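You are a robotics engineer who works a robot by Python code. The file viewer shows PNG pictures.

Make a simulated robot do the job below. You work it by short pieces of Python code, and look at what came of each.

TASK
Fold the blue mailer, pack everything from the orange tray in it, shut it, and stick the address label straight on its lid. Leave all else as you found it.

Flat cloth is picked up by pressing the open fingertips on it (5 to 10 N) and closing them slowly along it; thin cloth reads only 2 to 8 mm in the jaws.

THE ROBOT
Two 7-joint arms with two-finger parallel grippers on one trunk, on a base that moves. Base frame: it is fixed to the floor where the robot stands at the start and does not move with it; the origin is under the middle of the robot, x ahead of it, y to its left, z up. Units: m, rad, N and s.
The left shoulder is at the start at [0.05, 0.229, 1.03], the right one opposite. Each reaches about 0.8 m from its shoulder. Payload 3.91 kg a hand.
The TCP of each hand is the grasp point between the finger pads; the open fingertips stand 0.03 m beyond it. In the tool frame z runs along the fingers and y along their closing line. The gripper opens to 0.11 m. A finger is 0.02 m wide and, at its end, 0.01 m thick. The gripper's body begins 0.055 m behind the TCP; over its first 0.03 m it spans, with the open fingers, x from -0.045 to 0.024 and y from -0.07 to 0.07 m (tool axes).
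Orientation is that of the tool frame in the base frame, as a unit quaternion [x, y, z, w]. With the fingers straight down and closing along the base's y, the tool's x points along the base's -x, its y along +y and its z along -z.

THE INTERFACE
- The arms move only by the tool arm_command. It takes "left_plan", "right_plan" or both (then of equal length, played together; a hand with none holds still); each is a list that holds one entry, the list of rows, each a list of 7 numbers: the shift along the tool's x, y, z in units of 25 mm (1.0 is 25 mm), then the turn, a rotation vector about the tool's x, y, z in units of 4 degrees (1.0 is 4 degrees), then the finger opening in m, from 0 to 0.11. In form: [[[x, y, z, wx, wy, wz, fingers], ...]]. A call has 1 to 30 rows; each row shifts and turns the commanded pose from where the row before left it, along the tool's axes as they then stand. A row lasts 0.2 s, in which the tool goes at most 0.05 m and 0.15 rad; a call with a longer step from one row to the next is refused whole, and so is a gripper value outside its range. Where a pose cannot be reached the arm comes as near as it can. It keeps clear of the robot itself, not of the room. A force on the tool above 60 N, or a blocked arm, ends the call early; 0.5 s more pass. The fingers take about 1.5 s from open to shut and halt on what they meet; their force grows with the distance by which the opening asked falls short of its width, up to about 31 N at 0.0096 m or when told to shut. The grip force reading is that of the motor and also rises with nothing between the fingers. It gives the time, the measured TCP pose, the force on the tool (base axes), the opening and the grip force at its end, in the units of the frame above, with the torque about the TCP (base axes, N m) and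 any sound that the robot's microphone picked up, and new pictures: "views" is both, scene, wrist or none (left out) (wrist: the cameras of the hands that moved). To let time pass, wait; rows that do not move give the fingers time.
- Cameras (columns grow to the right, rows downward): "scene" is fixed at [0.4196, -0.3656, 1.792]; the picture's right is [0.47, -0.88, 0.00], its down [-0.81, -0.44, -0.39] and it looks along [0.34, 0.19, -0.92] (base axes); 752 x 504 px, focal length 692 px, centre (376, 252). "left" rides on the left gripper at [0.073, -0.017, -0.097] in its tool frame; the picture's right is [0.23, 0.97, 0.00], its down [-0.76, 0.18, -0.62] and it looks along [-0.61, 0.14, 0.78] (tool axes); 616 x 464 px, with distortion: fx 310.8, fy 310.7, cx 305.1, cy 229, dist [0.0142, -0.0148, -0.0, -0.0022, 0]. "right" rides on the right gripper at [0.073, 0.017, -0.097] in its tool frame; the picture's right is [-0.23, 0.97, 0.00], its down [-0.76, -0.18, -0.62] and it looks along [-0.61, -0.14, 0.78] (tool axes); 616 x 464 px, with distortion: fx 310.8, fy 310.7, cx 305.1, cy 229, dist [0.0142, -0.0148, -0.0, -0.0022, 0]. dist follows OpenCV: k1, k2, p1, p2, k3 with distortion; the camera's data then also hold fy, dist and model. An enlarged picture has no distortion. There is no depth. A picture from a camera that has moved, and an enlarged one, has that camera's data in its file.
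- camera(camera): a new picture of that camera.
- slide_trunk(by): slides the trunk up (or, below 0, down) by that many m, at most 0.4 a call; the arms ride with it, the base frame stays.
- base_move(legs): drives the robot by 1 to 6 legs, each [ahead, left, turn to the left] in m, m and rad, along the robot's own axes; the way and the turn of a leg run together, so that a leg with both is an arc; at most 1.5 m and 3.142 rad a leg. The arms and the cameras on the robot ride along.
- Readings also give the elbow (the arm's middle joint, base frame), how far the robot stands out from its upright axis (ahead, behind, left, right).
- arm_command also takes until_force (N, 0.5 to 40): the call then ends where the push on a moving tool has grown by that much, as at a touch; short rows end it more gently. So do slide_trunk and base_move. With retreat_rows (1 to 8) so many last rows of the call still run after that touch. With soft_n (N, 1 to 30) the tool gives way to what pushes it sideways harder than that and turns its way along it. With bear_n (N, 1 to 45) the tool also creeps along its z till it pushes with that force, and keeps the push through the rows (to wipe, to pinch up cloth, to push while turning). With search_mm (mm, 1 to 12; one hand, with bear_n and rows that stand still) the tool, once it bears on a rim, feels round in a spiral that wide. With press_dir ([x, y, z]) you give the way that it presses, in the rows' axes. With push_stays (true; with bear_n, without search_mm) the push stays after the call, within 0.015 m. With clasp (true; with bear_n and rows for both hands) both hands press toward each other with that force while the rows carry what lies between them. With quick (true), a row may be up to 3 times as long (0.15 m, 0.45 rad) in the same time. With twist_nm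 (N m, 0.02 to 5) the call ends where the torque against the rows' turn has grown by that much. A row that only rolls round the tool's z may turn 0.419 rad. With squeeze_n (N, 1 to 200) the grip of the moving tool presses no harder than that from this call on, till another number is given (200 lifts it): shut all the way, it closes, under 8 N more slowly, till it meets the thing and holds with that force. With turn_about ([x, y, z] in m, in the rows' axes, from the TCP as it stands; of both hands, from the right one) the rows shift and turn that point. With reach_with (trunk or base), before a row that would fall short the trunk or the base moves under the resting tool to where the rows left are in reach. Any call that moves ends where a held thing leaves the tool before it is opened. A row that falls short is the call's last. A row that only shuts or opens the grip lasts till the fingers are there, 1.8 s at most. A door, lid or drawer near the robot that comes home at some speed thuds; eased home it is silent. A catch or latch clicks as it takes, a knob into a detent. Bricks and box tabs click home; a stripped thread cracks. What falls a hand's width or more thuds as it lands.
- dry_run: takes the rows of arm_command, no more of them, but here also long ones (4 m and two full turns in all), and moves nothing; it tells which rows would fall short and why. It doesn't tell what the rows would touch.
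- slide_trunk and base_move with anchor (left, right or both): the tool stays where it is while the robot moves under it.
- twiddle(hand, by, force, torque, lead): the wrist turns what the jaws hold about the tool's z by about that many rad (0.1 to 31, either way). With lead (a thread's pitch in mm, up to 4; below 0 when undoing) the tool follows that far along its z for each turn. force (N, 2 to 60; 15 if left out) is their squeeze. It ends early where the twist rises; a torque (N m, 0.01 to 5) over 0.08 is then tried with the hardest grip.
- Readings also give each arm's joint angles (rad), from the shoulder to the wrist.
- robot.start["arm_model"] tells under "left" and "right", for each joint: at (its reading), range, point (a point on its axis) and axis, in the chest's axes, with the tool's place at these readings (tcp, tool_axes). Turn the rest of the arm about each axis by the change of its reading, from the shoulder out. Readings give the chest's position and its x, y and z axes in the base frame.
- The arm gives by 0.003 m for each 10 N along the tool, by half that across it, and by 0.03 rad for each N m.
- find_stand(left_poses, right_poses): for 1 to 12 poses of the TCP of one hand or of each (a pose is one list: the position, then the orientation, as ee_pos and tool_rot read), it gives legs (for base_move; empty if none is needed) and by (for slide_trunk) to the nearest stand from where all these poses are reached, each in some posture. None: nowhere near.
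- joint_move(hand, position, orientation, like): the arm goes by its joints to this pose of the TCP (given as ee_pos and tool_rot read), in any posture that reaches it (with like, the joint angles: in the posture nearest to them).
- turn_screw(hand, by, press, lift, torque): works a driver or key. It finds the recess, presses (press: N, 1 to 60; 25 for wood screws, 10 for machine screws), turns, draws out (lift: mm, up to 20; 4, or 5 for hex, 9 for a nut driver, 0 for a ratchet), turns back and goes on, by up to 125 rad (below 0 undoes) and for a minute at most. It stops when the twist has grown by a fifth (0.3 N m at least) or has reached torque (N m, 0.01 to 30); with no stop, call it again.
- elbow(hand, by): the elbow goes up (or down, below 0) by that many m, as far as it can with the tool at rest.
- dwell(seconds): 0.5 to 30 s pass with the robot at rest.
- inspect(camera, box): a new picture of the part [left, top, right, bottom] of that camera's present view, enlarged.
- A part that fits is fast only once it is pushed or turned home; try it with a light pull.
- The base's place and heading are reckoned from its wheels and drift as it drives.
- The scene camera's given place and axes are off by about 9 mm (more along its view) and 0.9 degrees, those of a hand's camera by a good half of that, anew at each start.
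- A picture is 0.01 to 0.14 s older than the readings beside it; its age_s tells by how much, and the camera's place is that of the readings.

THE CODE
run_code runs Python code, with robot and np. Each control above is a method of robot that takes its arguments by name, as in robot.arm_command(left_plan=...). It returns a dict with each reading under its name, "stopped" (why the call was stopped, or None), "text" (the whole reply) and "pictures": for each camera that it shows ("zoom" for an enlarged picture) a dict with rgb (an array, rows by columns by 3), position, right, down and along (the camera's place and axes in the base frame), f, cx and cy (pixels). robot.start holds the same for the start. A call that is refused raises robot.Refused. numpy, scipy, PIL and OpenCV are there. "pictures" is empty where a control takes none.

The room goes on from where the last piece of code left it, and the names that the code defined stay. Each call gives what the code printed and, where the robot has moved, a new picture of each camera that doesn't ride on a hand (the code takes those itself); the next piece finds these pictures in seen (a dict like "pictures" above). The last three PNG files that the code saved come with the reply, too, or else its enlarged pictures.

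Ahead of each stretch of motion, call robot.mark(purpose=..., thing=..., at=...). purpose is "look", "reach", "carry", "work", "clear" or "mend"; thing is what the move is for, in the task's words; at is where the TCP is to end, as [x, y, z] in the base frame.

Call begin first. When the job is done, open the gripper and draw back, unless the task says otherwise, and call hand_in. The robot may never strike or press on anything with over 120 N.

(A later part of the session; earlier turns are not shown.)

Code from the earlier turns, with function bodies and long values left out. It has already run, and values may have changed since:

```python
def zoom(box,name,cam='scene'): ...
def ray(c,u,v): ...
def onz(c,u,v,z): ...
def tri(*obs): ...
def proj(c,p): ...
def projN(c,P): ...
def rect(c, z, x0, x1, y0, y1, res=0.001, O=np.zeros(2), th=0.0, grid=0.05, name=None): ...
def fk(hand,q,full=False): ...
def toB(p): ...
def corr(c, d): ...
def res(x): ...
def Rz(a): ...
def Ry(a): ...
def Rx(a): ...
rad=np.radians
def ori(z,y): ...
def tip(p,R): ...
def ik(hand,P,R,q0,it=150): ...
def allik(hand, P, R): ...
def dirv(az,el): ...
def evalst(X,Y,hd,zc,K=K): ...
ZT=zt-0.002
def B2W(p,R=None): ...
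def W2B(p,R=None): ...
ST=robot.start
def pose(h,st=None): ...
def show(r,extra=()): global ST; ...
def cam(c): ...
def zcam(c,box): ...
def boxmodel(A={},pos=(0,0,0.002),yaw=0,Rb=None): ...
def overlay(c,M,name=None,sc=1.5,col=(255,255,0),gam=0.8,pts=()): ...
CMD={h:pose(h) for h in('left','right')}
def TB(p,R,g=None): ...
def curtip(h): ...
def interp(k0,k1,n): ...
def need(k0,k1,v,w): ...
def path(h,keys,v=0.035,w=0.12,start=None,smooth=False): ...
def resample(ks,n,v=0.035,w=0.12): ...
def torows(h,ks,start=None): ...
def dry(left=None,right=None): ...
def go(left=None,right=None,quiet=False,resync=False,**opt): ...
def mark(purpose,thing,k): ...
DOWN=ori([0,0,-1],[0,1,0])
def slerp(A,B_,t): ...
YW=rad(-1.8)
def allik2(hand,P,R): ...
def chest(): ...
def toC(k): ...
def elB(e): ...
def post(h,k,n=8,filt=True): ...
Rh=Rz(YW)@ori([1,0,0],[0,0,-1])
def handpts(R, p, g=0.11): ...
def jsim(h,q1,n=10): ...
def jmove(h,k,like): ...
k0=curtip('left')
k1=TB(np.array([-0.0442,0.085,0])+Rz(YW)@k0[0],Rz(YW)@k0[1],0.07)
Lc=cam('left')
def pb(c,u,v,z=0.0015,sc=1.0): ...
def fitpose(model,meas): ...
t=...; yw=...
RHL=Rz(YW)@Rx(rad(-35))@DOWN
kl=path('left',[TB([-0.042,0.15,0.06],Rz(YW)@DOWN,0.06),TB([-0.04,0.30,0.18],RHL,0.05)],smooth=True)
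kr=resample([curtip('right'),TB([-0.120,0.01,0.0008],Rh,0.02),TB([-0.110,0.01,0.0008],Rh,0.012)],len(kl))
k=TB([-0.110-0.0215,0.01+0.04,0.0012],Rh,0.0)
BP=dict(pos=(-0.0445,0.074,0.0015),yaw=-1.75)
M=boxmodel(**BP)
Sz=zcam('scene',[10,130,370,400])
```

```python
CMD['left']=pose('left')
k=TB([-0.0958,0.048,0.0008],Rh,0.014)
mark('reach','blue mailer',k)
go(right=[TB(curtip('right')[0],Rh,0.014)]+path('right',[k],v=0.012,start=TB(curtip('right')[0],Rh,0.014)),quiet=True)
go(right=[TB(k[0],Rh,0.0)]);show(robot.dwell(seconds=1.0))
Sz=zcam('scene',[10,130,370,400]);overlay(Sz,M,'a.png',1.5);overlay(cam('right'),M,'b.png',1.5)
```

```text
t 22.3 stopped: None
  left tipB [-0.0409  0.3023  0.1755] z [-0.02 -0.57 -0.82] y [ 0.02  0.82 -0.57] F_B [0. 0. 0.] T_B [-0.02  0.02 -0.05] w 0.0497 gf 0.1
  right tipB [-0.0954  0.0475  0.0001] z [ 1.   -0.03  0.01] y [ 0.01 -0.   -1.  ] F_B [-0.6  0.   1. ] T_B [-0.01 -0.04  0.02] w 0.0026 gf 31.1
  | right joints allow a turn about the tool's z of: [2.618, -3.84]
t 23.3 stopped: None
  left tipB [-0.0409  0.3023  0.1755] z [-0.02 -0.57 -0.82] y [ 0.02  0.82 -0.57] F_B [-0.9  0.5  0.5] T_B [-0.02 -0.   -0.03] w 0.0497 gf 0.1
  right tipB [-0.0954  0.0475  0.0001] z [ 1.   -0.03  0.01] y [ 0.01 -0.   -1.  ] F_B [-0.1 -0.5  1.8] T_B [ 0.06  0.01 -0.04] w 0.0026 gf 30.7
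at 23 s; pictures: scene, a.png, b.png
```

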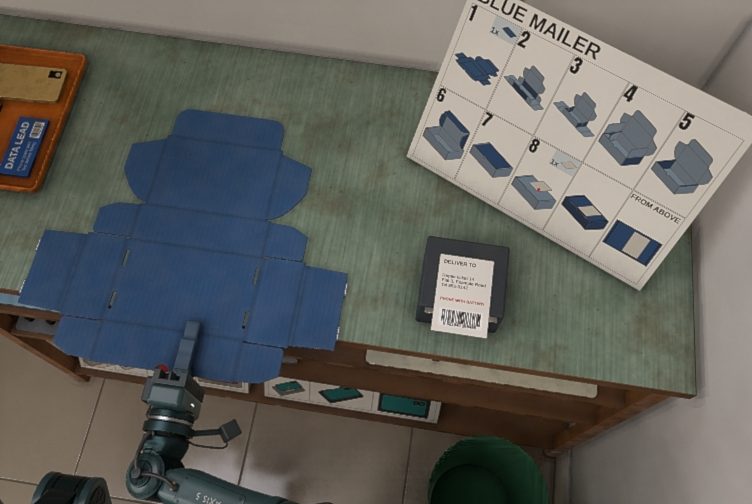

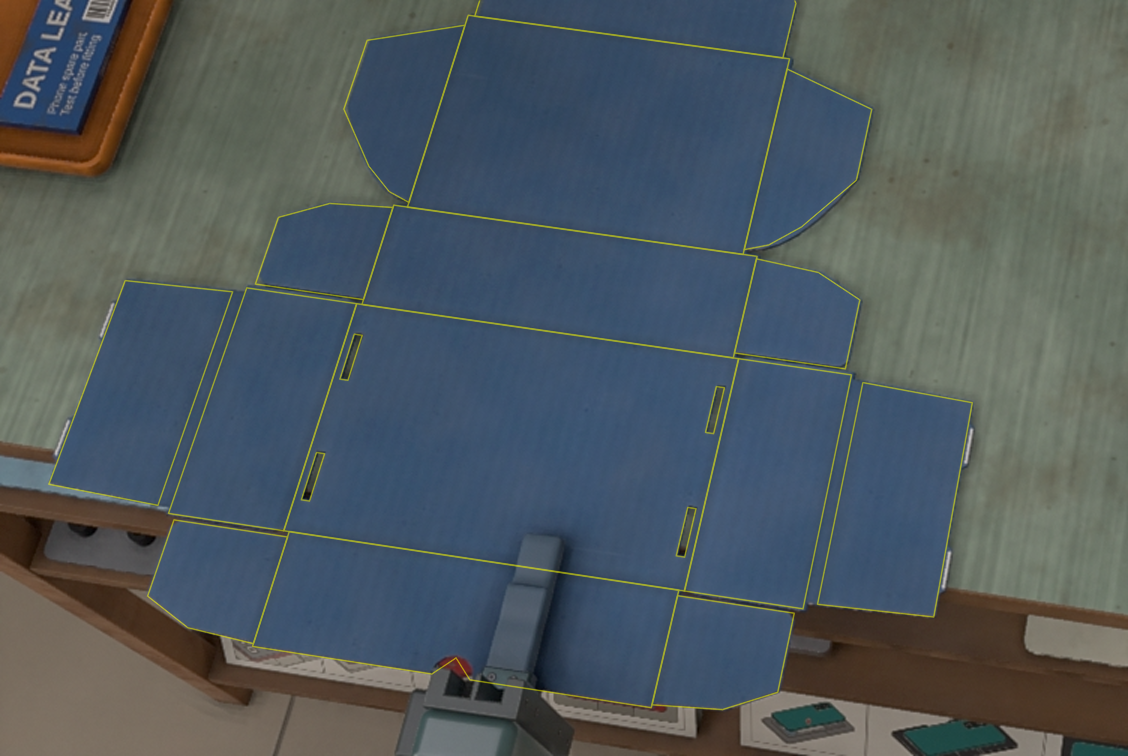

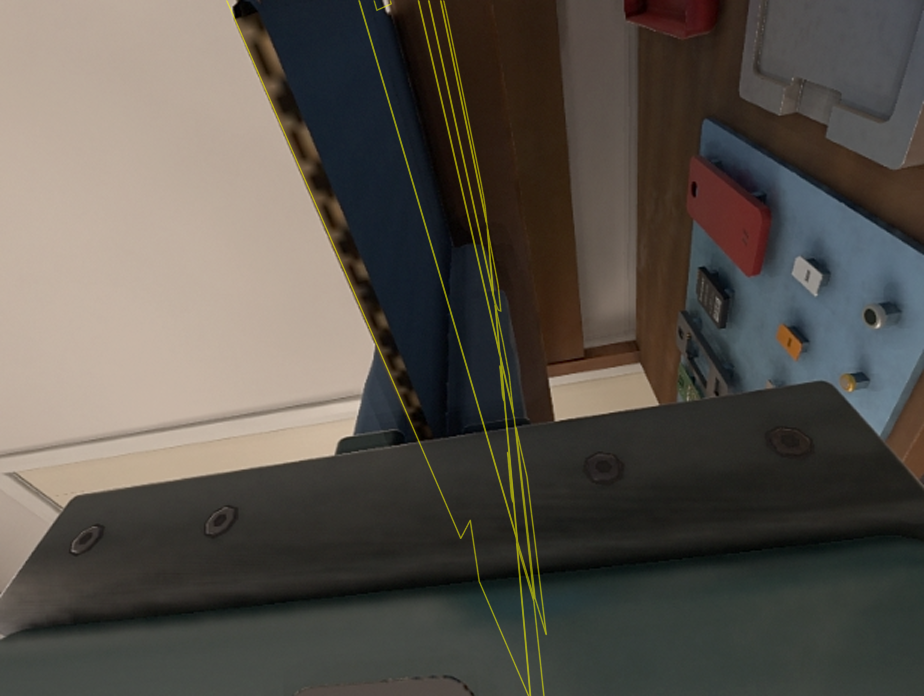

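```python
RY=Rz(YW)
piv0=np.array([-0.0958,0.048,0.0008])+RY@np.array([0.117,0,0])
def Hpose(a,lift=0.002,sh=None):
    sh=-0.06*min(1,a/100) if sh is None else sh
    Rr=RY@Ry(rad(a))@RY.T
    piv=piv0+RY@np.array([sh,0,0])+[0,0,lift*min(1,a/20)]
    return TB(piv+Rr@RY@np.array([-0.117,0,0]),Rr@Rh,0.0)
def Hmodel(a,b=None,lid=0,lift=0.002,sh=None):
    sh=-0.06*min(1,a/100) if sh is None else sh
    piv=piv0+RY@np.array([sh,0.026,0])+[0,0,lift*min(1,a/20)];Rb=RY@Ry(rad(a))
    return boxmodel(dict(b=a if b is None else b,lid=lid),pos=piv+Rb@np.array([-0.0665,0,0.001]),Rb=Rb)
ks=[Hpose(a) for a in np.arange(5,121,5)];dry(right=ks)
mark('work','blue mailer',Hpose(110))
go(right=ks[:9],until_force=None) if False else go(right=ks[:9])
print('elbowB',W2B(ST['right_elbow']),ST['right_joint angles'])
overlay(cam('left'),Hmodel(45),'a.png',1.5);overlay(cam('scene'),Hmodel(45),'b.png',1.5);
```

```text
dry: every row is in reach
t 25.5 stopped: None
  left tipB [-0.0408  0.3023  0.1755] z [-0.02 -0.57 -0.82] y [ 0.02  0.82 -0.57] F_B [-0.2  0.4  0.4] T_B [ 0.01 -0.03 -0.03] w 0.0497 gf 0.1
  right tipB [-0.0891  0.0469  0.086 ] z [ 0.71 -0.03 -0.7 ] y [-0.7   0.02 -0.71] F_B [ 1.2 -0.3  1.7] T_B [ 0.17 -0.57 -0.08] w 0.0033 gf 31.0
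  | right joints allow a turn about the tool's z of: [2.269, -4.014]
elbowB [-0.3258 -0.223   0.1701] [0.583, 0.572, -1.187, 2.274, 0.016, -1.637, -0.353]
at 26 s; pictures: scene, a.png, b.png
```

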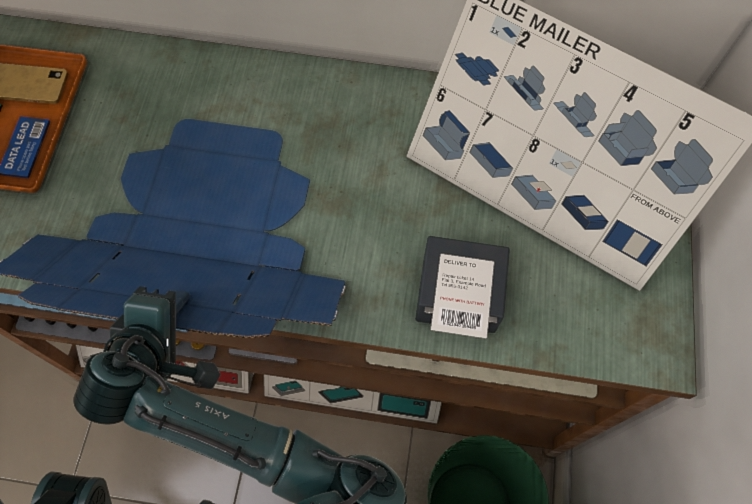

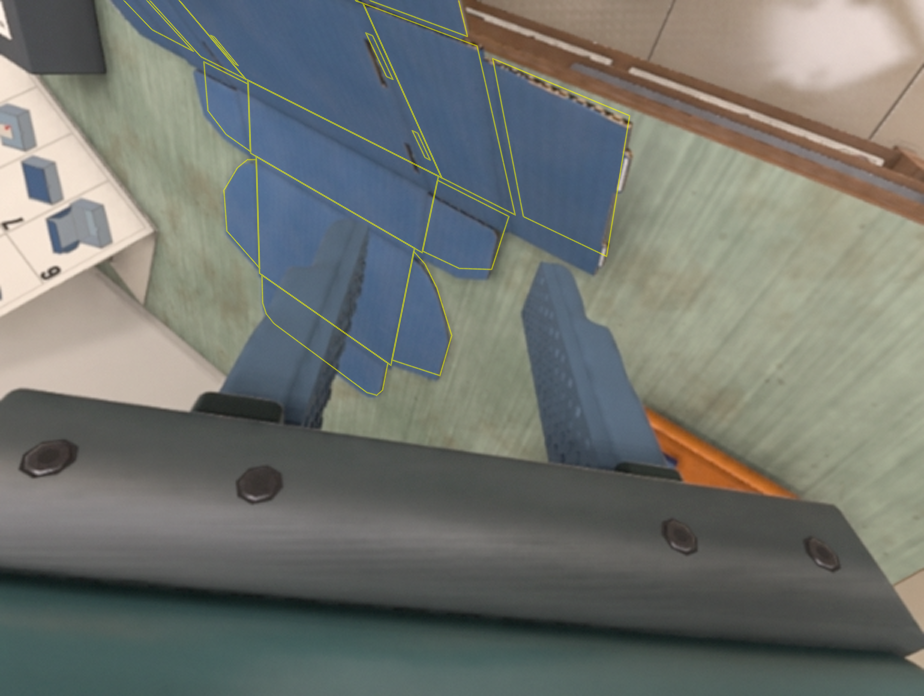

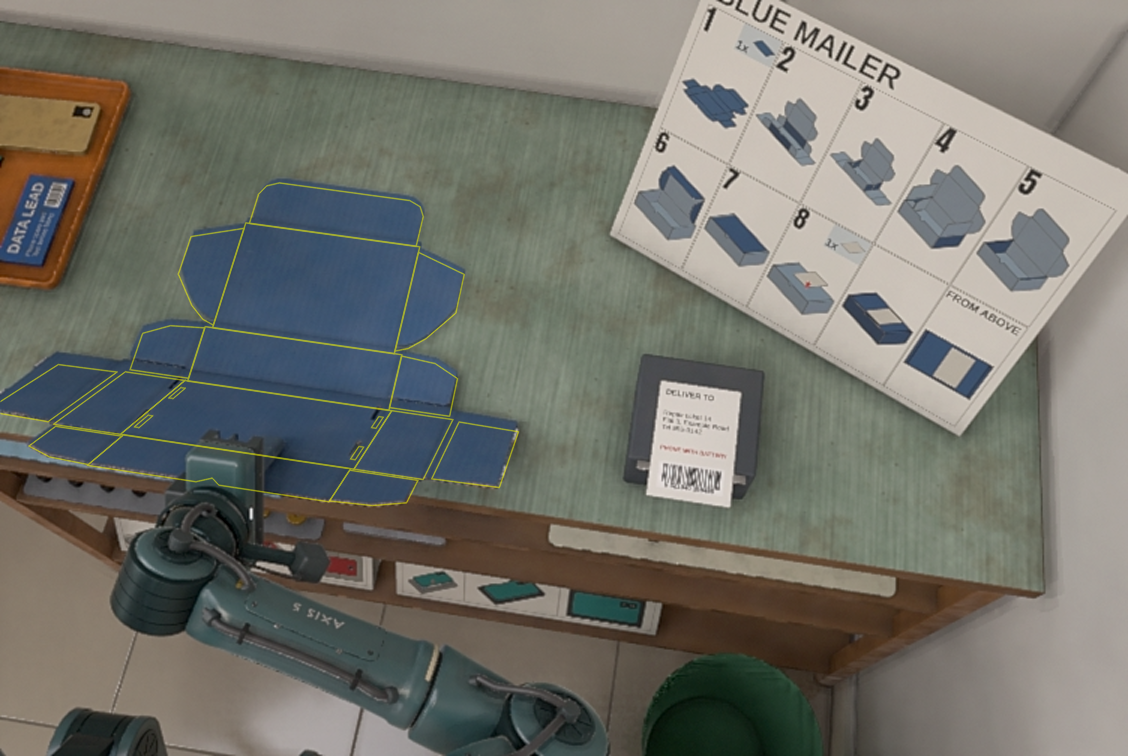

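```python
Sz=zcam('scene',[0,105,360,346]);Lz=zcam('left',[80,0,440,270])
overlay(Sz,{},'a.png',1.5);overlay(Lz,{},'b.png',1.5);overlay(cam('right'),Hmodel(45),'c.png',1.5)
```

```text
at 26 s; pictures: a.png, b.png, c.png
```

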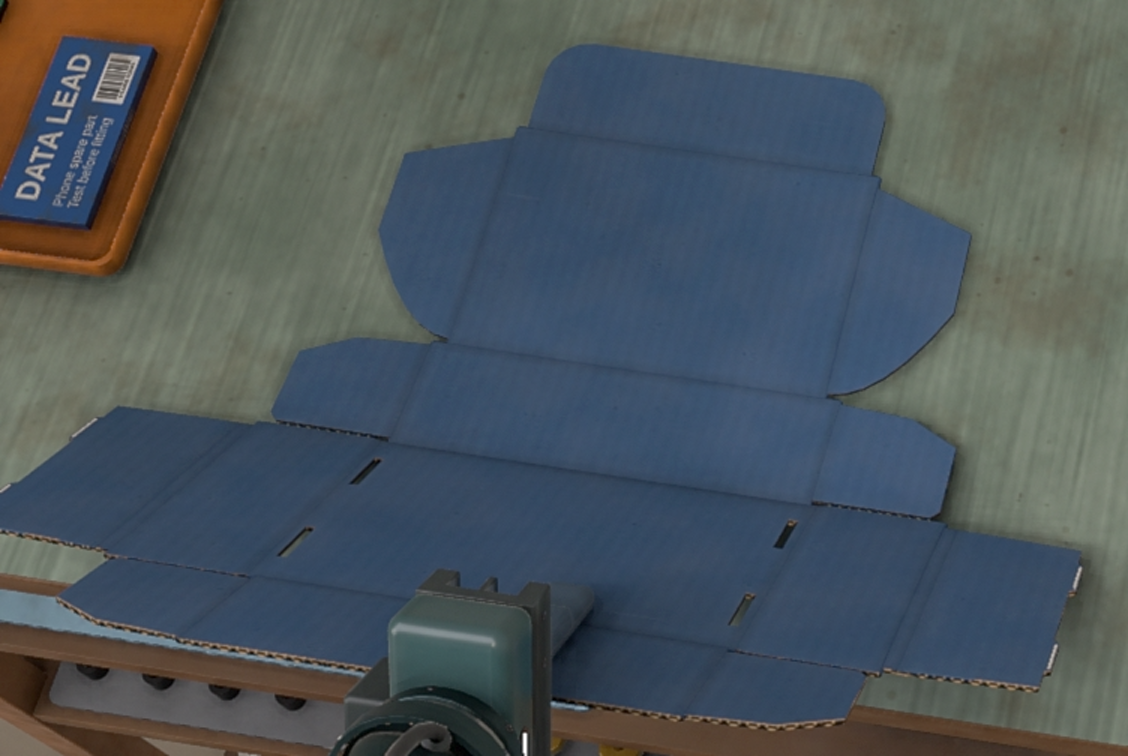

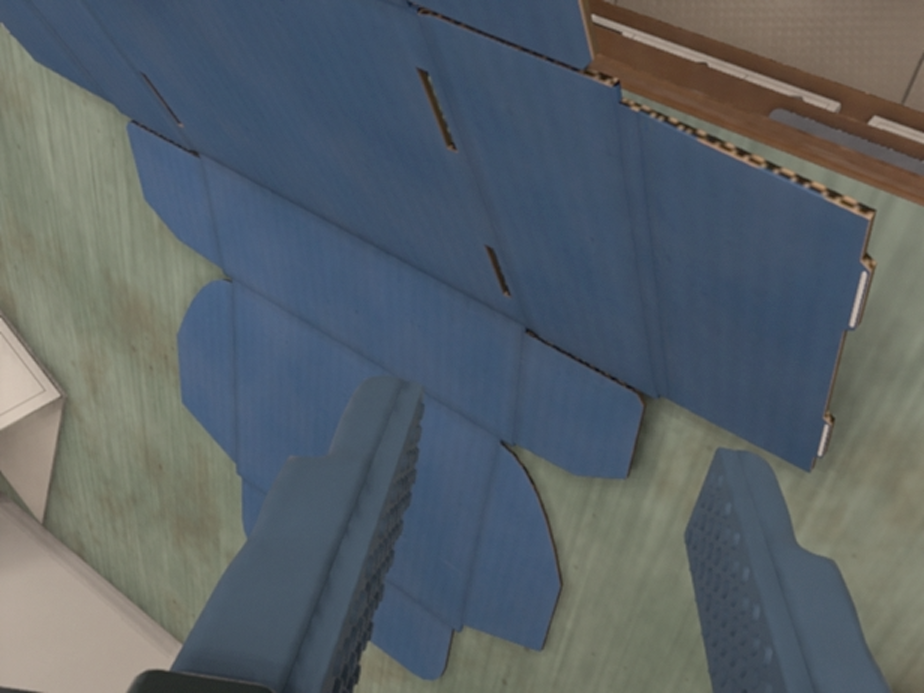

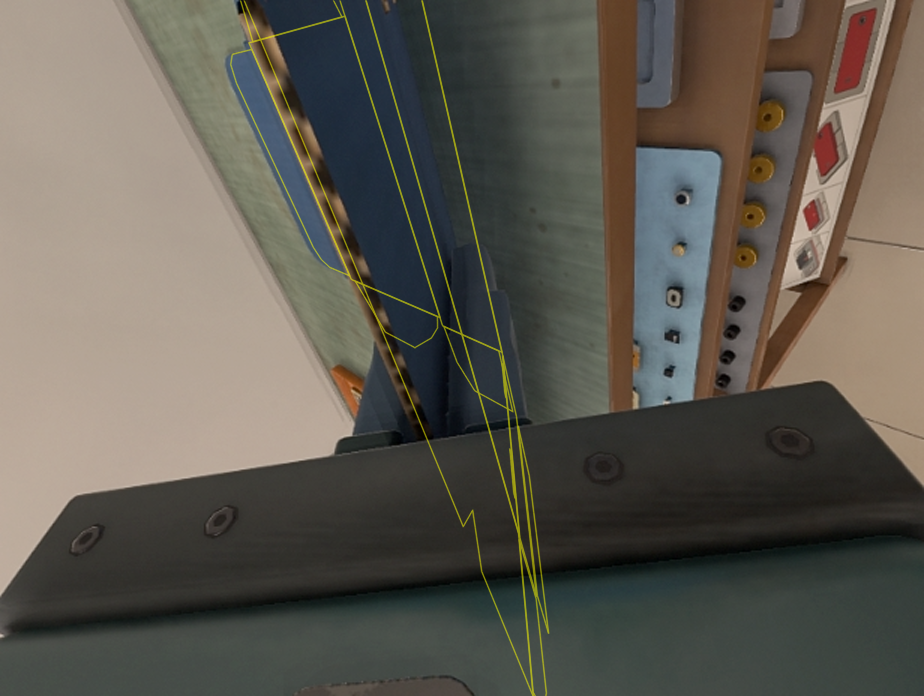

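```python
def tb(*obs):
    p,e=tri(*[(c,(u+.5)/sc-.5,(v+.5)/sc-.5) for c,u,v,sc in obs]);return W2B(p),round(max(e),4)
pts=[tb((Sz,*a,1.5),(Lz,*b,1.5)) for a,b in[((248,575),(415,10)),((388,441),(526,331)),((432,343),(513,444)),((519,127),(462,629)),((813,503),(199,154)),((840,403),(223,277))]]
for p in pts:print(p)
for i in range(3):
    d=pts[i+1][0]-pts[i][0];print(np.linalg.norm(d),np.degrees(np.arctan2(-d[2],d[0])))
show(robot.dwell(seconds=2))
```

```text
(array([-0.0943,  0.183 ,  0.0983]), 0.0001)
(array([0.0092, 0.1772, 0.0126]), 0.0009)
(array([0.0681, 0.1739, 0.0021]), 0.0005)
(array([ 0.1974,  0.1611, -0.    ]), 0.0004)
(array([ 0.0002, -0.0349,  0.0146]), 0.0005)
(array([ 0.0611, -0.0355,  0.0035]), 0.0016)
0.1344366794600046 39.620939099243415
0.05996350230144656 10.17831563292172
0.12988477186617609 0.9179718961822912
t 27.5 stopped: None
  left tipB [-0.0409  0.3023  0.1756] z [-0.02 -0.57 -0.82] y [ 0.02  0.82 -0.57] F_B [-0.6 -0.3 -0.2] T_B [0.01 0.03 0.02] w 0.0497 gf 0.0
  right tipB [-0.0892  0.0468  0.0856] z [ 0.71 -0.03 -0.7 ] y [-0.7   0.03 -0.71] F_B [ 0.5 -0.5  0.8] T_B [ 0.24 -0.51 -0.11] w 0.0033 gf 31.3
at 28 s; pictures: scene
```

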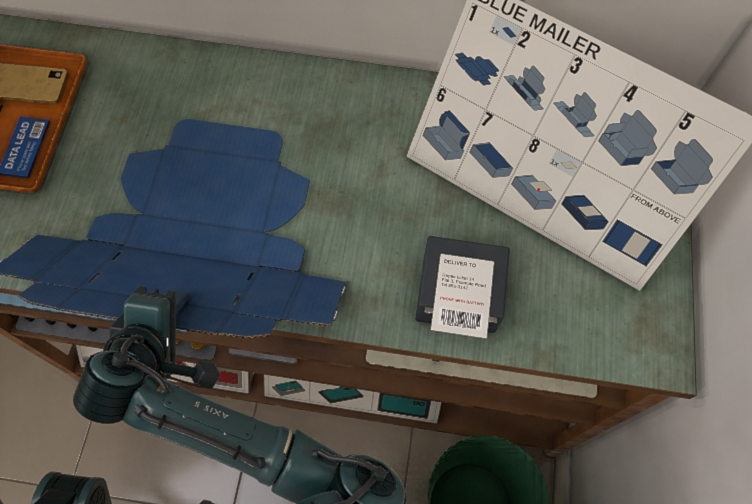

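```python
ks=[Hpose(a,lift=0.002-0.001*min(1,(a-45)/30)) for a in np.arange(50,116,5)]
r=go(right=ks,until_force=None) if False else go(right=ks)
print('elbowB',W2B(ST['right_elbow']),ST['right_joint angles'])
overlay(cam('left'),Hmodel(110),'a.png',1.5);overlay(cam('scene'),Hmodel(110),'b.png',1.5);
```

```text
t 30.8 stopped: None
  left tipB [-0.0411  0.3021  0.1757] z [-0.02 -0.57 -0.82] y [ 0.02  0.82 -0.57] F_B [-0.1 -0.4 -0.3] T_B [-0.01 -0.02  0.01] w 0.0497 gf 0.0
  right tipB [0.0106 0.0427 0.1095] z [-0.42  0.02 -0.91] y [-0.91  0.03  0.42] F_B [1.  0.7 2.7] T_B [ 0.29 -0.12 -0.15] w 0.0028 gf 30.6
  | right joints allow a turn about the tool's z of: [4.014, -1.92]
  lag right [-0.0001 -0.002   0.0017] 0.006
elbowB [-0.1681 -0.0867  0.3213] [1.342, 0.068, -1.311, 0.681, 1.475, -1.913, -0.995]
at 31 s; pictures: scene, a.png, b.png
```

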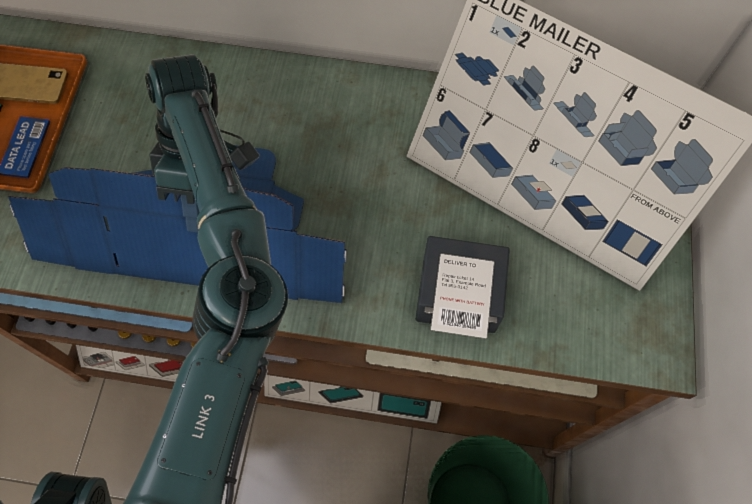

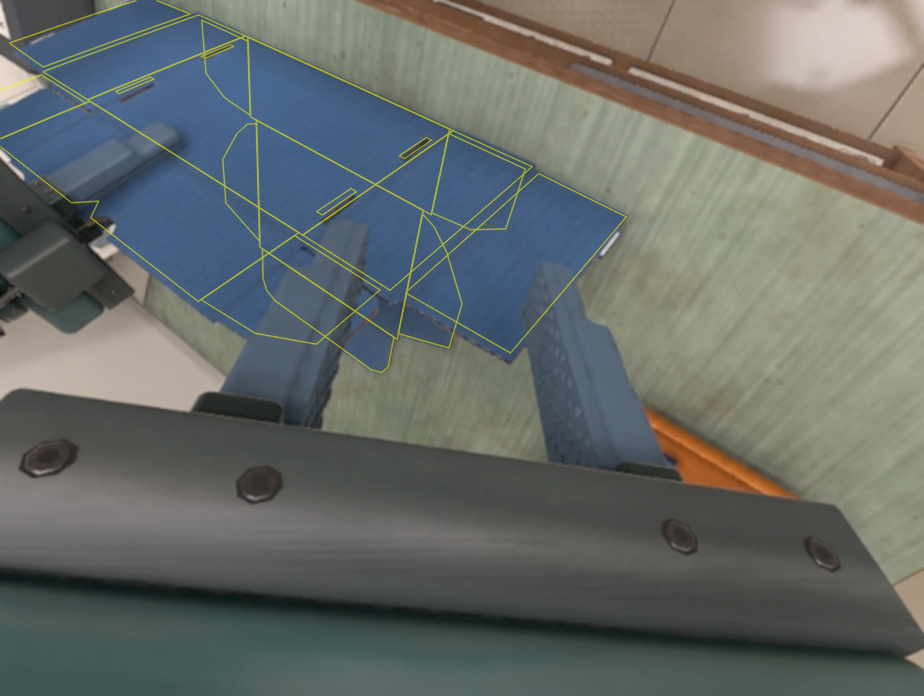

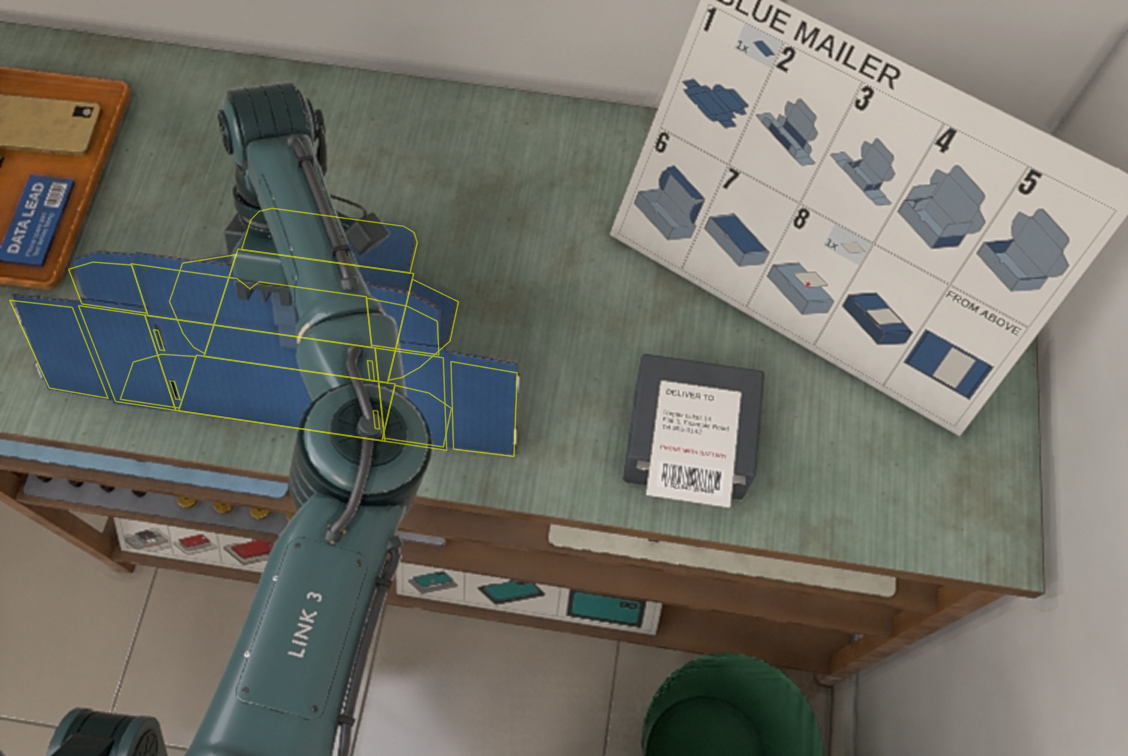

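```python
ks=[Hpose(a,lift=0.002) for a in np.arange(109,54,-6)]
r=go(right=ks)
Lc=cam('left');Sc=cam('scene')
overlay(Lc,Hmodel(55,90),'a.png',1.5);overlay(Sc,Hmodel(55,90),'b.png',1.5);
```

```text
t 33.1 stopped: None
  left tipB [-0.0409  0.3023  0.1756] z [-0.02 -0.58 -0.82] y [ 0.02  0.82 -0.58] F_B [ 1.  -0.3  0.8] T_B [ 0.03 -0.03  0.01] w 0.0497 gf 0.1
  right tipB [-0.0799  0.0466  0.0985] z [ 0.57 -0.02 -0.82] y [-0.82  0.03 -0.57] F_B [-0.2 -0.2 -0.2] T_B [ 0.14 -0.08 -0.02] w 0.0028 gf 31.0
  | right joints allow a turn about the tool's z of: [4.189, -3.84]
at 33 s; pictures: scene, a.png, b.png
```

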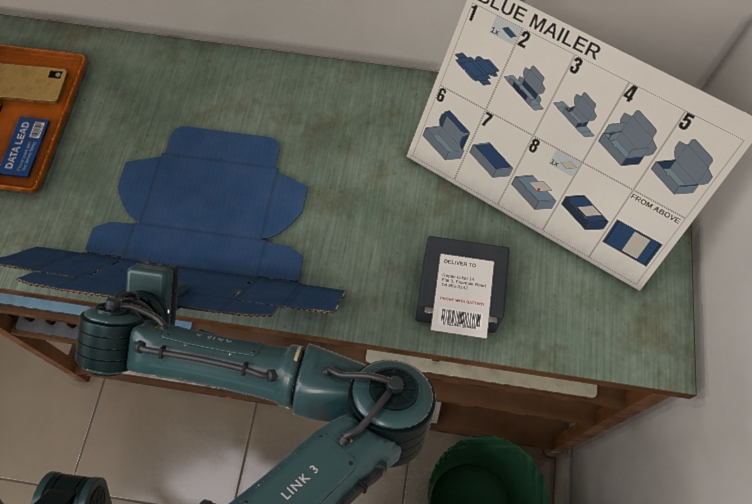

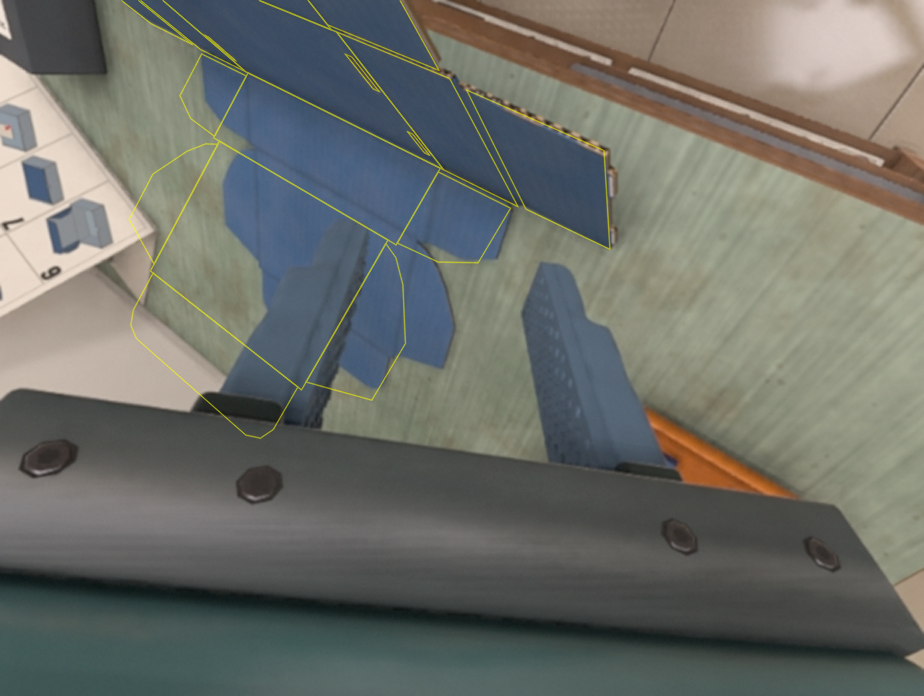

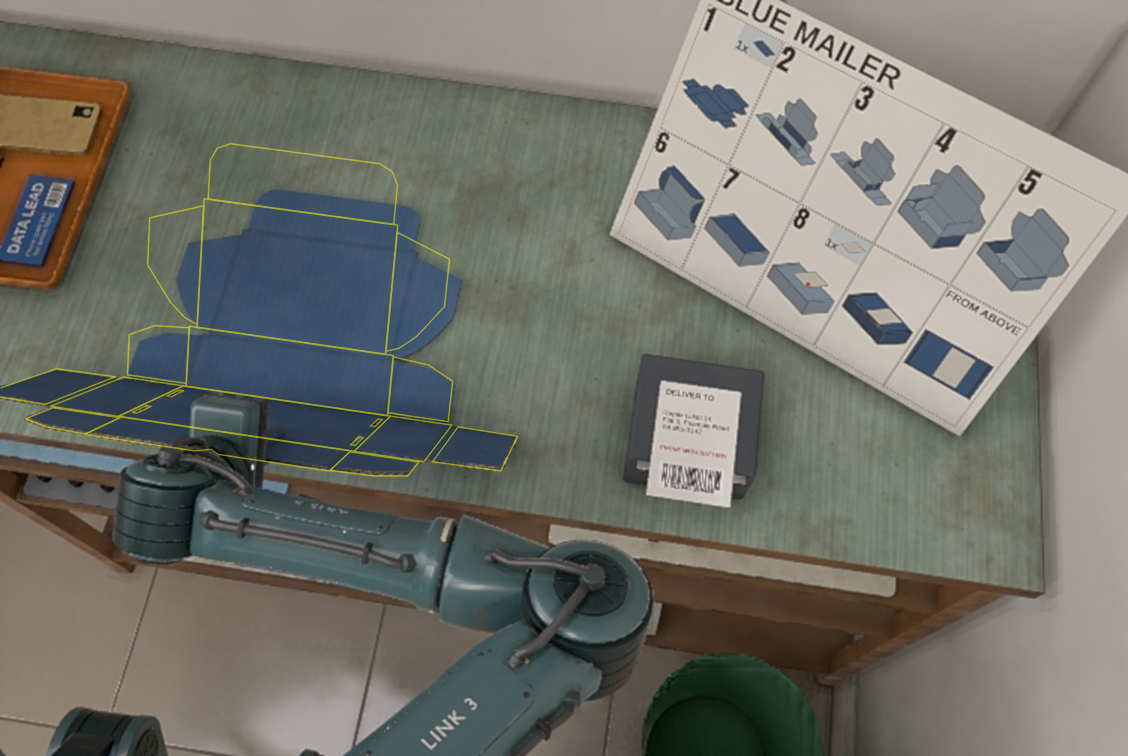

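```python
ks=[Hpose(a,lift=0.002) for a in [49,43,37,31,25,19,13,8,4,0]]
r=go(right=ks)
Lc=cam('left');Sc=cam('scene')
def Mb(**A): return boxmodel(A,**BP)
overlay(Lc,Mb(b=45),'a.png',1.5);overlay(Sc,Mb(b=45),'b.png',1.5);
```

```text
t 35.4 stopped: None
  left tipB [-0.0408  0.3022  0.1756] z [-0.02 -0.58 -0.82] y [ 0.02  0.82 -0.58] F_B [ 0.3 -0.  -0.5] T_B [-0.02 -0.05  0.01] w 0.0497 gf 0.0
  right tipB [-0.0971  0.0475  0.0031] z [ 1.   -0.03 -0.  ] y [-0. -0. -1.] F_B [-0.  -0.1 -0.3] T_B [ 0.08 -0.03  0.01] w 0.0028 gf 30.8
  | right joints allow a turn about the tool's z of: [2.618, -3.84]
  lag right [-0.0013 -0.0006  0.0025] 0.006
at 35 s; pictures: scene, a.png, b.png
```

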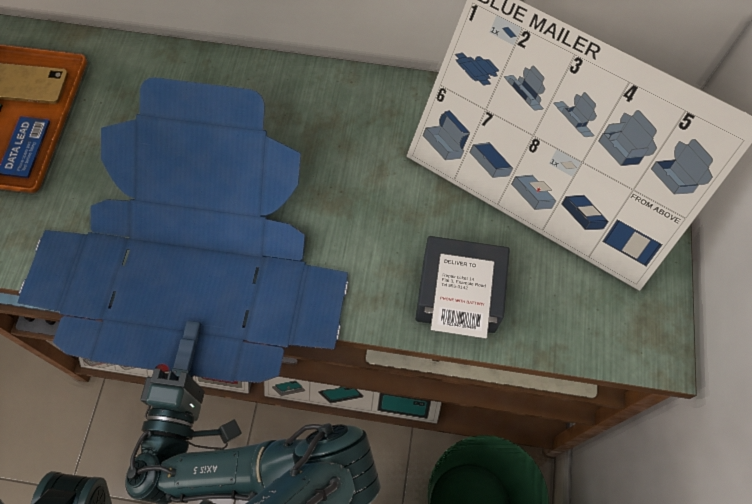

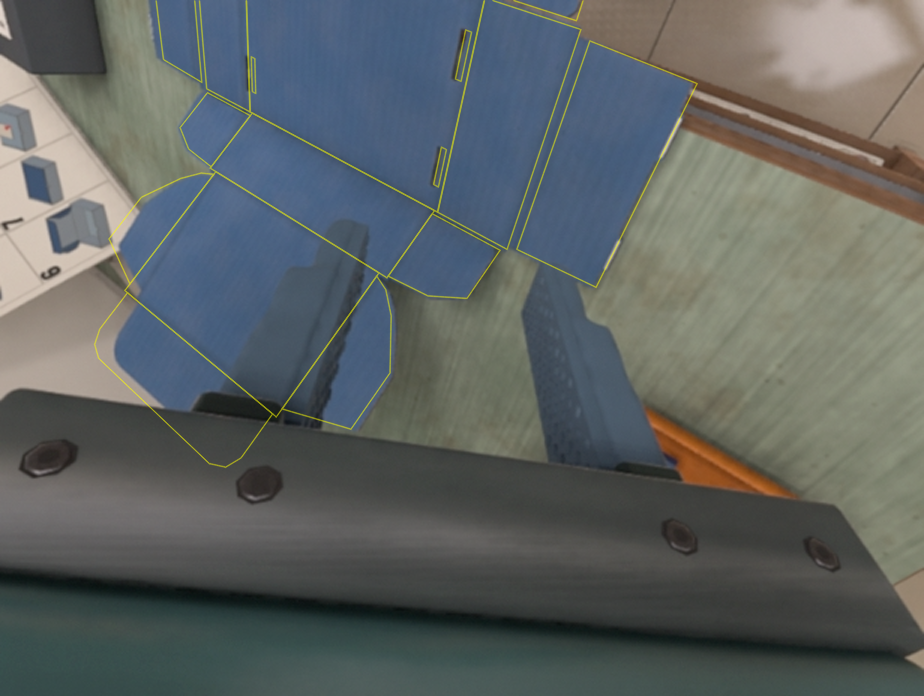

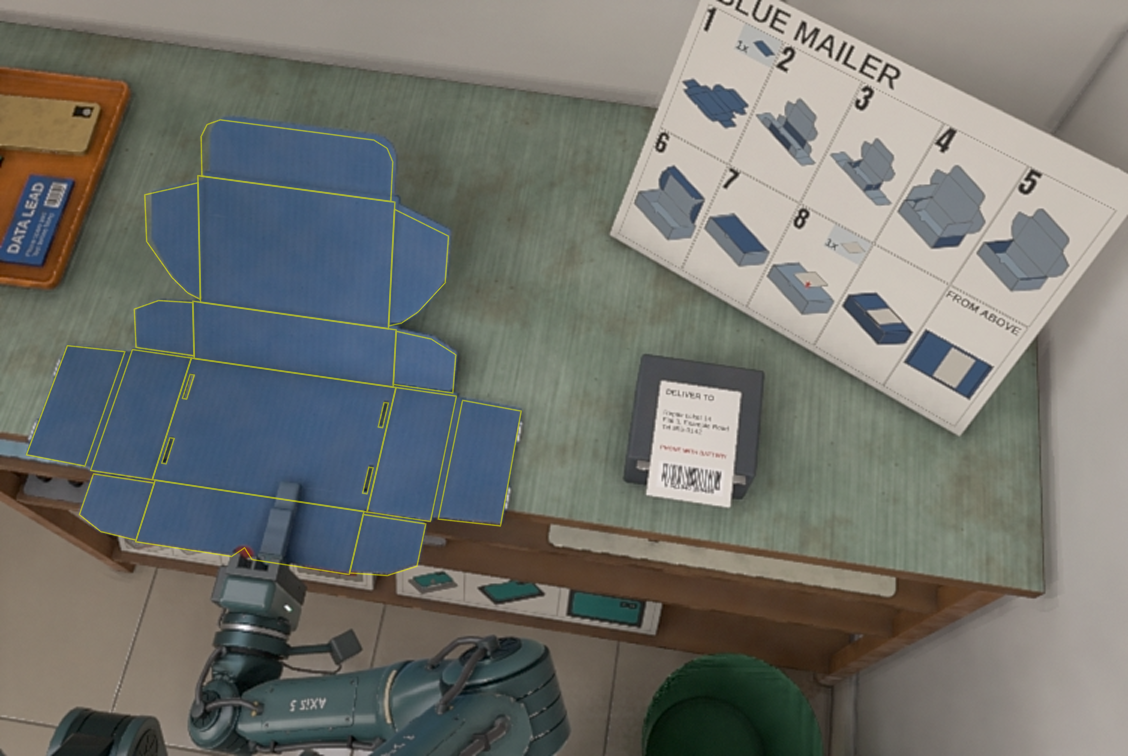

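```python
def Xp(p):  # box-local point -> B
    return np.array(BP['pos'])*[1,1,0]+Rz(rad(BP['yaw']))@np.array(p,float)
def XR(R): return Rz(rad(BP['yaw']))@R
def XK(p,R,g=None): return TB(Xp(p),XR(R),g)
def ori_x(z,x):
    z=np.array(z,float);z/=np.linalg.norm(z);x=np.array(x,float);x=x-z*(x@z);x/=np.linalg.norm(x)
    return np.array([x,np.cross(z,x),z]).T
def lidk(phi,r=0.135,yy=0.151,az=-70,el=20,g=0.0):
    d=dirv(az,el);u=np.array([np.cos(rad(phi)),0,np.sin(rad(phi))]);n=np.array([u[2],0,-u[0]])
    C=np.array([0.0665,yy,0.002])+r*u+0.014*n
    return XK(C+0.03*d,ori_x(d,[-1,0,0]),g)
CMD['right']=pose('right');CMD['left']=pose('left')
ka=path('left',[lidk(60,yy=0.24,g=0.01),lidk(36,yy=0.205),lidk(36)],smooth=True)
kb=[lidk(p) for p in np.linspace(46,157,13)]
print(len(ka),ka[-1][0],kb[-1][0]);dry(left=ka+kb)
def drawhand(k):
    p=k[0]-0.03*k[1][:,2];R=k[1];g=k[2];o={}
    def bx(n,x0,x1,y0,y1,z0,z1):
        c=[(x0,y0),(x1,y0),(x1,y1),(x0,y1)]
        pts=[(*c[0],z0),(*c[1],z0),(*c[2],z0),(*c[3],z0),(*c[0],z0),(*c[0],z1),(*c[1],z1),(*c[1],z0),(*c[1],z1),(*c[2],z1),(*c[2],z0),(*c[2],z1),(*c[3],z1),(*c[3],z0),(*c[3],z1),(*c[0],z1)]
        o[n]=p+np.array(pts)@R.T
    for n,b in handboxes(g).items(): bx(n,*b)
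    return o
def handboxes(g,h=None):
    cy={'left':(-0.04,0.006),'right':(-0.006,0.04),None:(-0.04,0.04)}[h]
    return dict(f1=(-.01,.01,g/2,g/2+.01,.008,.03),f2=(-.01,.01,-g/2-.01,-g/2,.008,.03),g1=(-.011,.011,g/2,g/2+.016,-.055,.008),g2=(-.011,.011,-g/2-.016,-g/2,-.055,.008),
      body=(-.045,.024,-.07,.07,-.115,-.055),wrist=(-.042,.042,-.042,.042,-.235,-.115),cam=(.052,.097,*cy,-.125,-.085))
def polypts(M,step=0.004):
    out={}
    for n,P in M.items():
        if n.startswith('slot'):continue
        c=P.mean(0);Q=[]
        for i in range(len(P)):
            a,b=P[i],P[(i+1)%len(P)];e=np.linspace(a,b,max(2,int(np.linalg.norm(b-a)/step)+1))
            for t in np.linspace(0,1,12):Q.append(e+(c-e)*t)
        out[n]=np.vstack(Q)
    return out
def boxdist(Q,k,b):
    q=(Q-(k[0]-0.03*k[1][:,2]))@k[1];lo=np.array(b[0::2]);hi=np.array(b[1::2]);d=np.maximum(lo-q,q-hi)
    return np.where((d>0).any(1),np.linalg.norm(np.maximum(d,0),axis=1),d.max(1)).min()
def handcloud(k,h=None):
    Q=[]
    for b in handboxes(k[2],h).values():
        Q.append(np.stack(np.meshgrid(*[np.linspace(b[2*i],b[2*i+1],max(2,int((b[2*i+1]-b[2*i])/0.01)+1)) for i in range(3)]),-1).reshape(-1,3))
    return np.vstack(Q)@k[1].T+k[0]-0.03*k[1][:,2]
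def clear(h,k,M,other=None,lim=0.012,tag=''):
    PP=polypts(M);s=[]
    if other is not None: PP['HAND']=handcloud(other,'left' if h=='right' else 'right')
    for n,b in handboxes(k[2],h).items():
        for m,Q in PP.items():
            d=boxdist(Q,k,b)
            if d<lim:s.append('%s-%s %.0f'%(n,m,d*1000))
    Q=handcloud(k,h);on=Q[:,0]>-0.0895+0.034*Q[:,1]
    tz=Q[on,2].min() if on.any() else 1
    ed=np.linalg.norm(np.maximum(np.stack([-0.0895+0.034*Q[:,1]-Q[:,0],Q[:,2]+0.001],1),0),axis=1).min()
    print(tag,'bench %.0f'%(1000*(ed if tz>-0.001 else tz+0.001)),'|',', '.join(s))
for k in ka[3::2]: clear('left',k,Mb(b=44),curtip('right'))
for p,k in zip(np.linspace(46,157,13),kb): clear('left',k,Mb(b=p),curtip('right'),tag='%.0f'%p)
clear('right',curtip('right'),{n:v for n,v in Mb(b=153,lid=5).items() if n in('lid','t','wR')},lim=0.03)
```

```text
9 [0.1528 0.1925 0.0598] [-0.0833  0.1998  0.0574]
dry: left hand would fall short: row 6, 7, 8 (row 6: joint 7 at its end (1 is at the shoulder); short by 0.004 m and 0.017 rad; another posture of the arm reaches the last pose; with reach_with the robot looks for a place from which the rows are in reach)
 bench 106 | 
 bench 55 | 
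 bench 22 | 
46 bench 41 | f1-wL 11, f2-wL 5, g1-wL 5, g2-wL -4
55 bench 57 | f1-wL 10, f2-wL 5, g1-wL 4, g2-wL -4
64 bench 70 | f1-wL 9, f2-wL 5, g1-wL 3, g2-wL -3
74 bench 79 | f1-wL 8, f2-wL 6, g1-wL 3, g2-wL -2
83 bench 86 | f1-wL 8, f2-wL 6, g1-wL 3, g2-wL -1
92 bench 89 | f1-wL 7, f2-wL 7, g1-wL 2, g2-wL 1
102 bench 89 | f1-wL 5, f2-wL 7, g1-wL 1, g2-wL 3
111 bench 85 | f1-wL 3, f2-wL 6, g1-wL -0, g2-wL 3
120 bench 78 | f1-wL 2, f2-wL 6, g1-wL -2, g2-wL 4
129 bench 67 | f1-wL 1, f2-wL 7, g1-wL -2, g2-wL 5
138 bench 56 | f1-wL -1, f2-wL 6, g1-wL -3, g2-wL 6
148 bench 42 | f1-wL -2, f2-wL 5, g1-wL -3, g2-wL 7
157 bench 26 | f1-wL -2, f2-wL 4, g1-wL -4, g2-wL 8
 bench 9 | body-lid 28, body-t 15
at 35 s; pictures: scene
```

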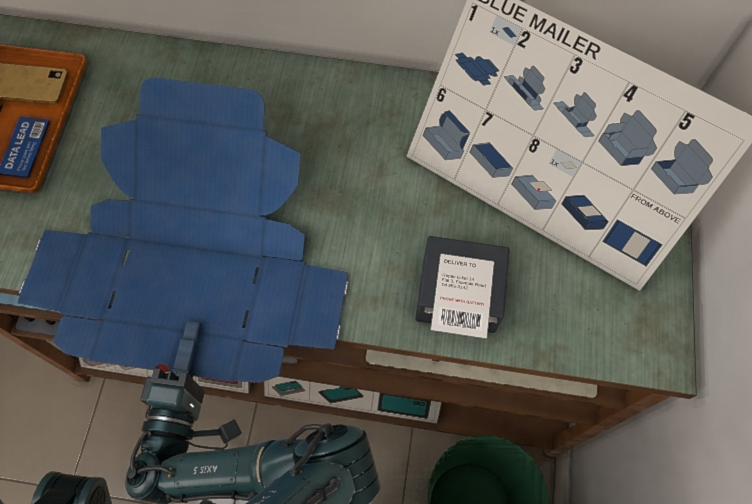

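```python
def lidk(phi,r=0.135,yy=0.151,az=-70,el=20,g=0.0,xd=(-0.5,0,1)):
    d=dirv(az,el);u=np.array([np.cos(rad(phi)),0,np.sin(rad(phi))]);n=np.array([u[2],0,-u[0]])
    C=np.array([0.0665,yy,0.002])+r*u+0.017*n
    return XK(C+0.03*d,ori_x(d,xd),g)
ka=path('left',[lidk(55,yy=0.24,g=0.01),lidk(37,yy=0.205),lidk(37)],smooth=True)
kb=[lidk(p) for p in np.linspace(46,157,13)]
print(len(ka),ka[-1][0],kb[-1][0]);dry(left=ka+kb)
for k in ka[3::2]+ka[-1:]: clear('left',k,Mb(b=44),curtip('right'))
for p,k in list(zip(np.linspace(46,157,13),kb))[::2]: clear('left',k,Mb(b=p),curtip('right'),tag='%.0f'%p)
```

```text
15 [0.1534 0.1925 0.0594] [-0.0822  0.1997  0.0601]
dry: every row is in reach
 bench 128 | 
 bench 115 | 
 bench 95 | 
 bench 72 | 
 bench 50 | 
 bench 22 | 
 bench 21 | 
46 bench 39 | f1-wL 9, g1-wL -0, g2-wL 4
64 bench 68 | f1-wL 8, g1-wL -2, g2-wL 6
83 bench 85 | f1-wL 7, g1-wL -2, g2-wL 9
102 bench 89 | f1-wL 8, g1-wL -1
120 bench 79 | f1-wL 7, g1-wL 1
138 bench 70 | f1-wL 3, g1-wL -1
157 bench 49 | f1-wL -1, f2-wL 6, g1-wL -1, g2-wL 9
at 35 s; pictures: scene
```

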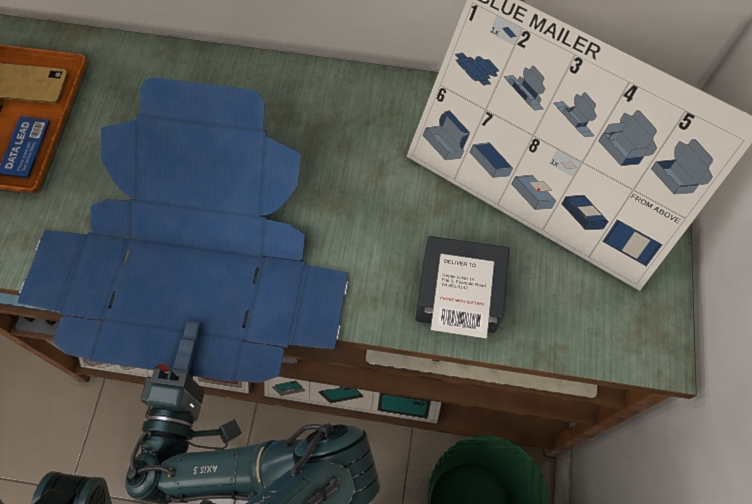

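```python
ka=path('left',[lidk(58,yy=0.24,g=0.01),lidk(39,yy=0.205),lidk(39)],smooth=True,w=0.13)
mark('reach','blue mailer',ka[-1]);go(left=ka,quiet=True)
mark('work','blue mailer',kb[-1]);go(left=kb[:8])
Lc=cam('left');Sc=cam('scene')
overlay(Lc,Mb(b=108),'a.png',1.5);overlay(Sc,Mb(b=108),'b.png',1.5);
```

```text
lag left [-0.0028 -0.0034  0.0009] 0.006
t 40.6 stopped: None
  left tipB [0.0028 0.1969 0.1229] z [ 0.29 -0.89 -0.34] y [-0.89 -0.12 -0.44] F_B [ 1.4  0.3 -0.1] T_B [ 0.02  0.   -0.02] w 0.0 gf 24.3
  right tipB [-0.0975  0.0475  0.0031] z [ 1.   -0.02  0.  ] y [ 0.   -0.01 -1.  ] F_B [-0.6 -0.7 -1.8] T_B [ 0.04 -0.15  0.2 ] w 0.0028 gf 31.6
  | left joints allow a turn about the tool's z of: [1.571, -6.283]
at 41 s; pictures: scene, a.png, b.png
```

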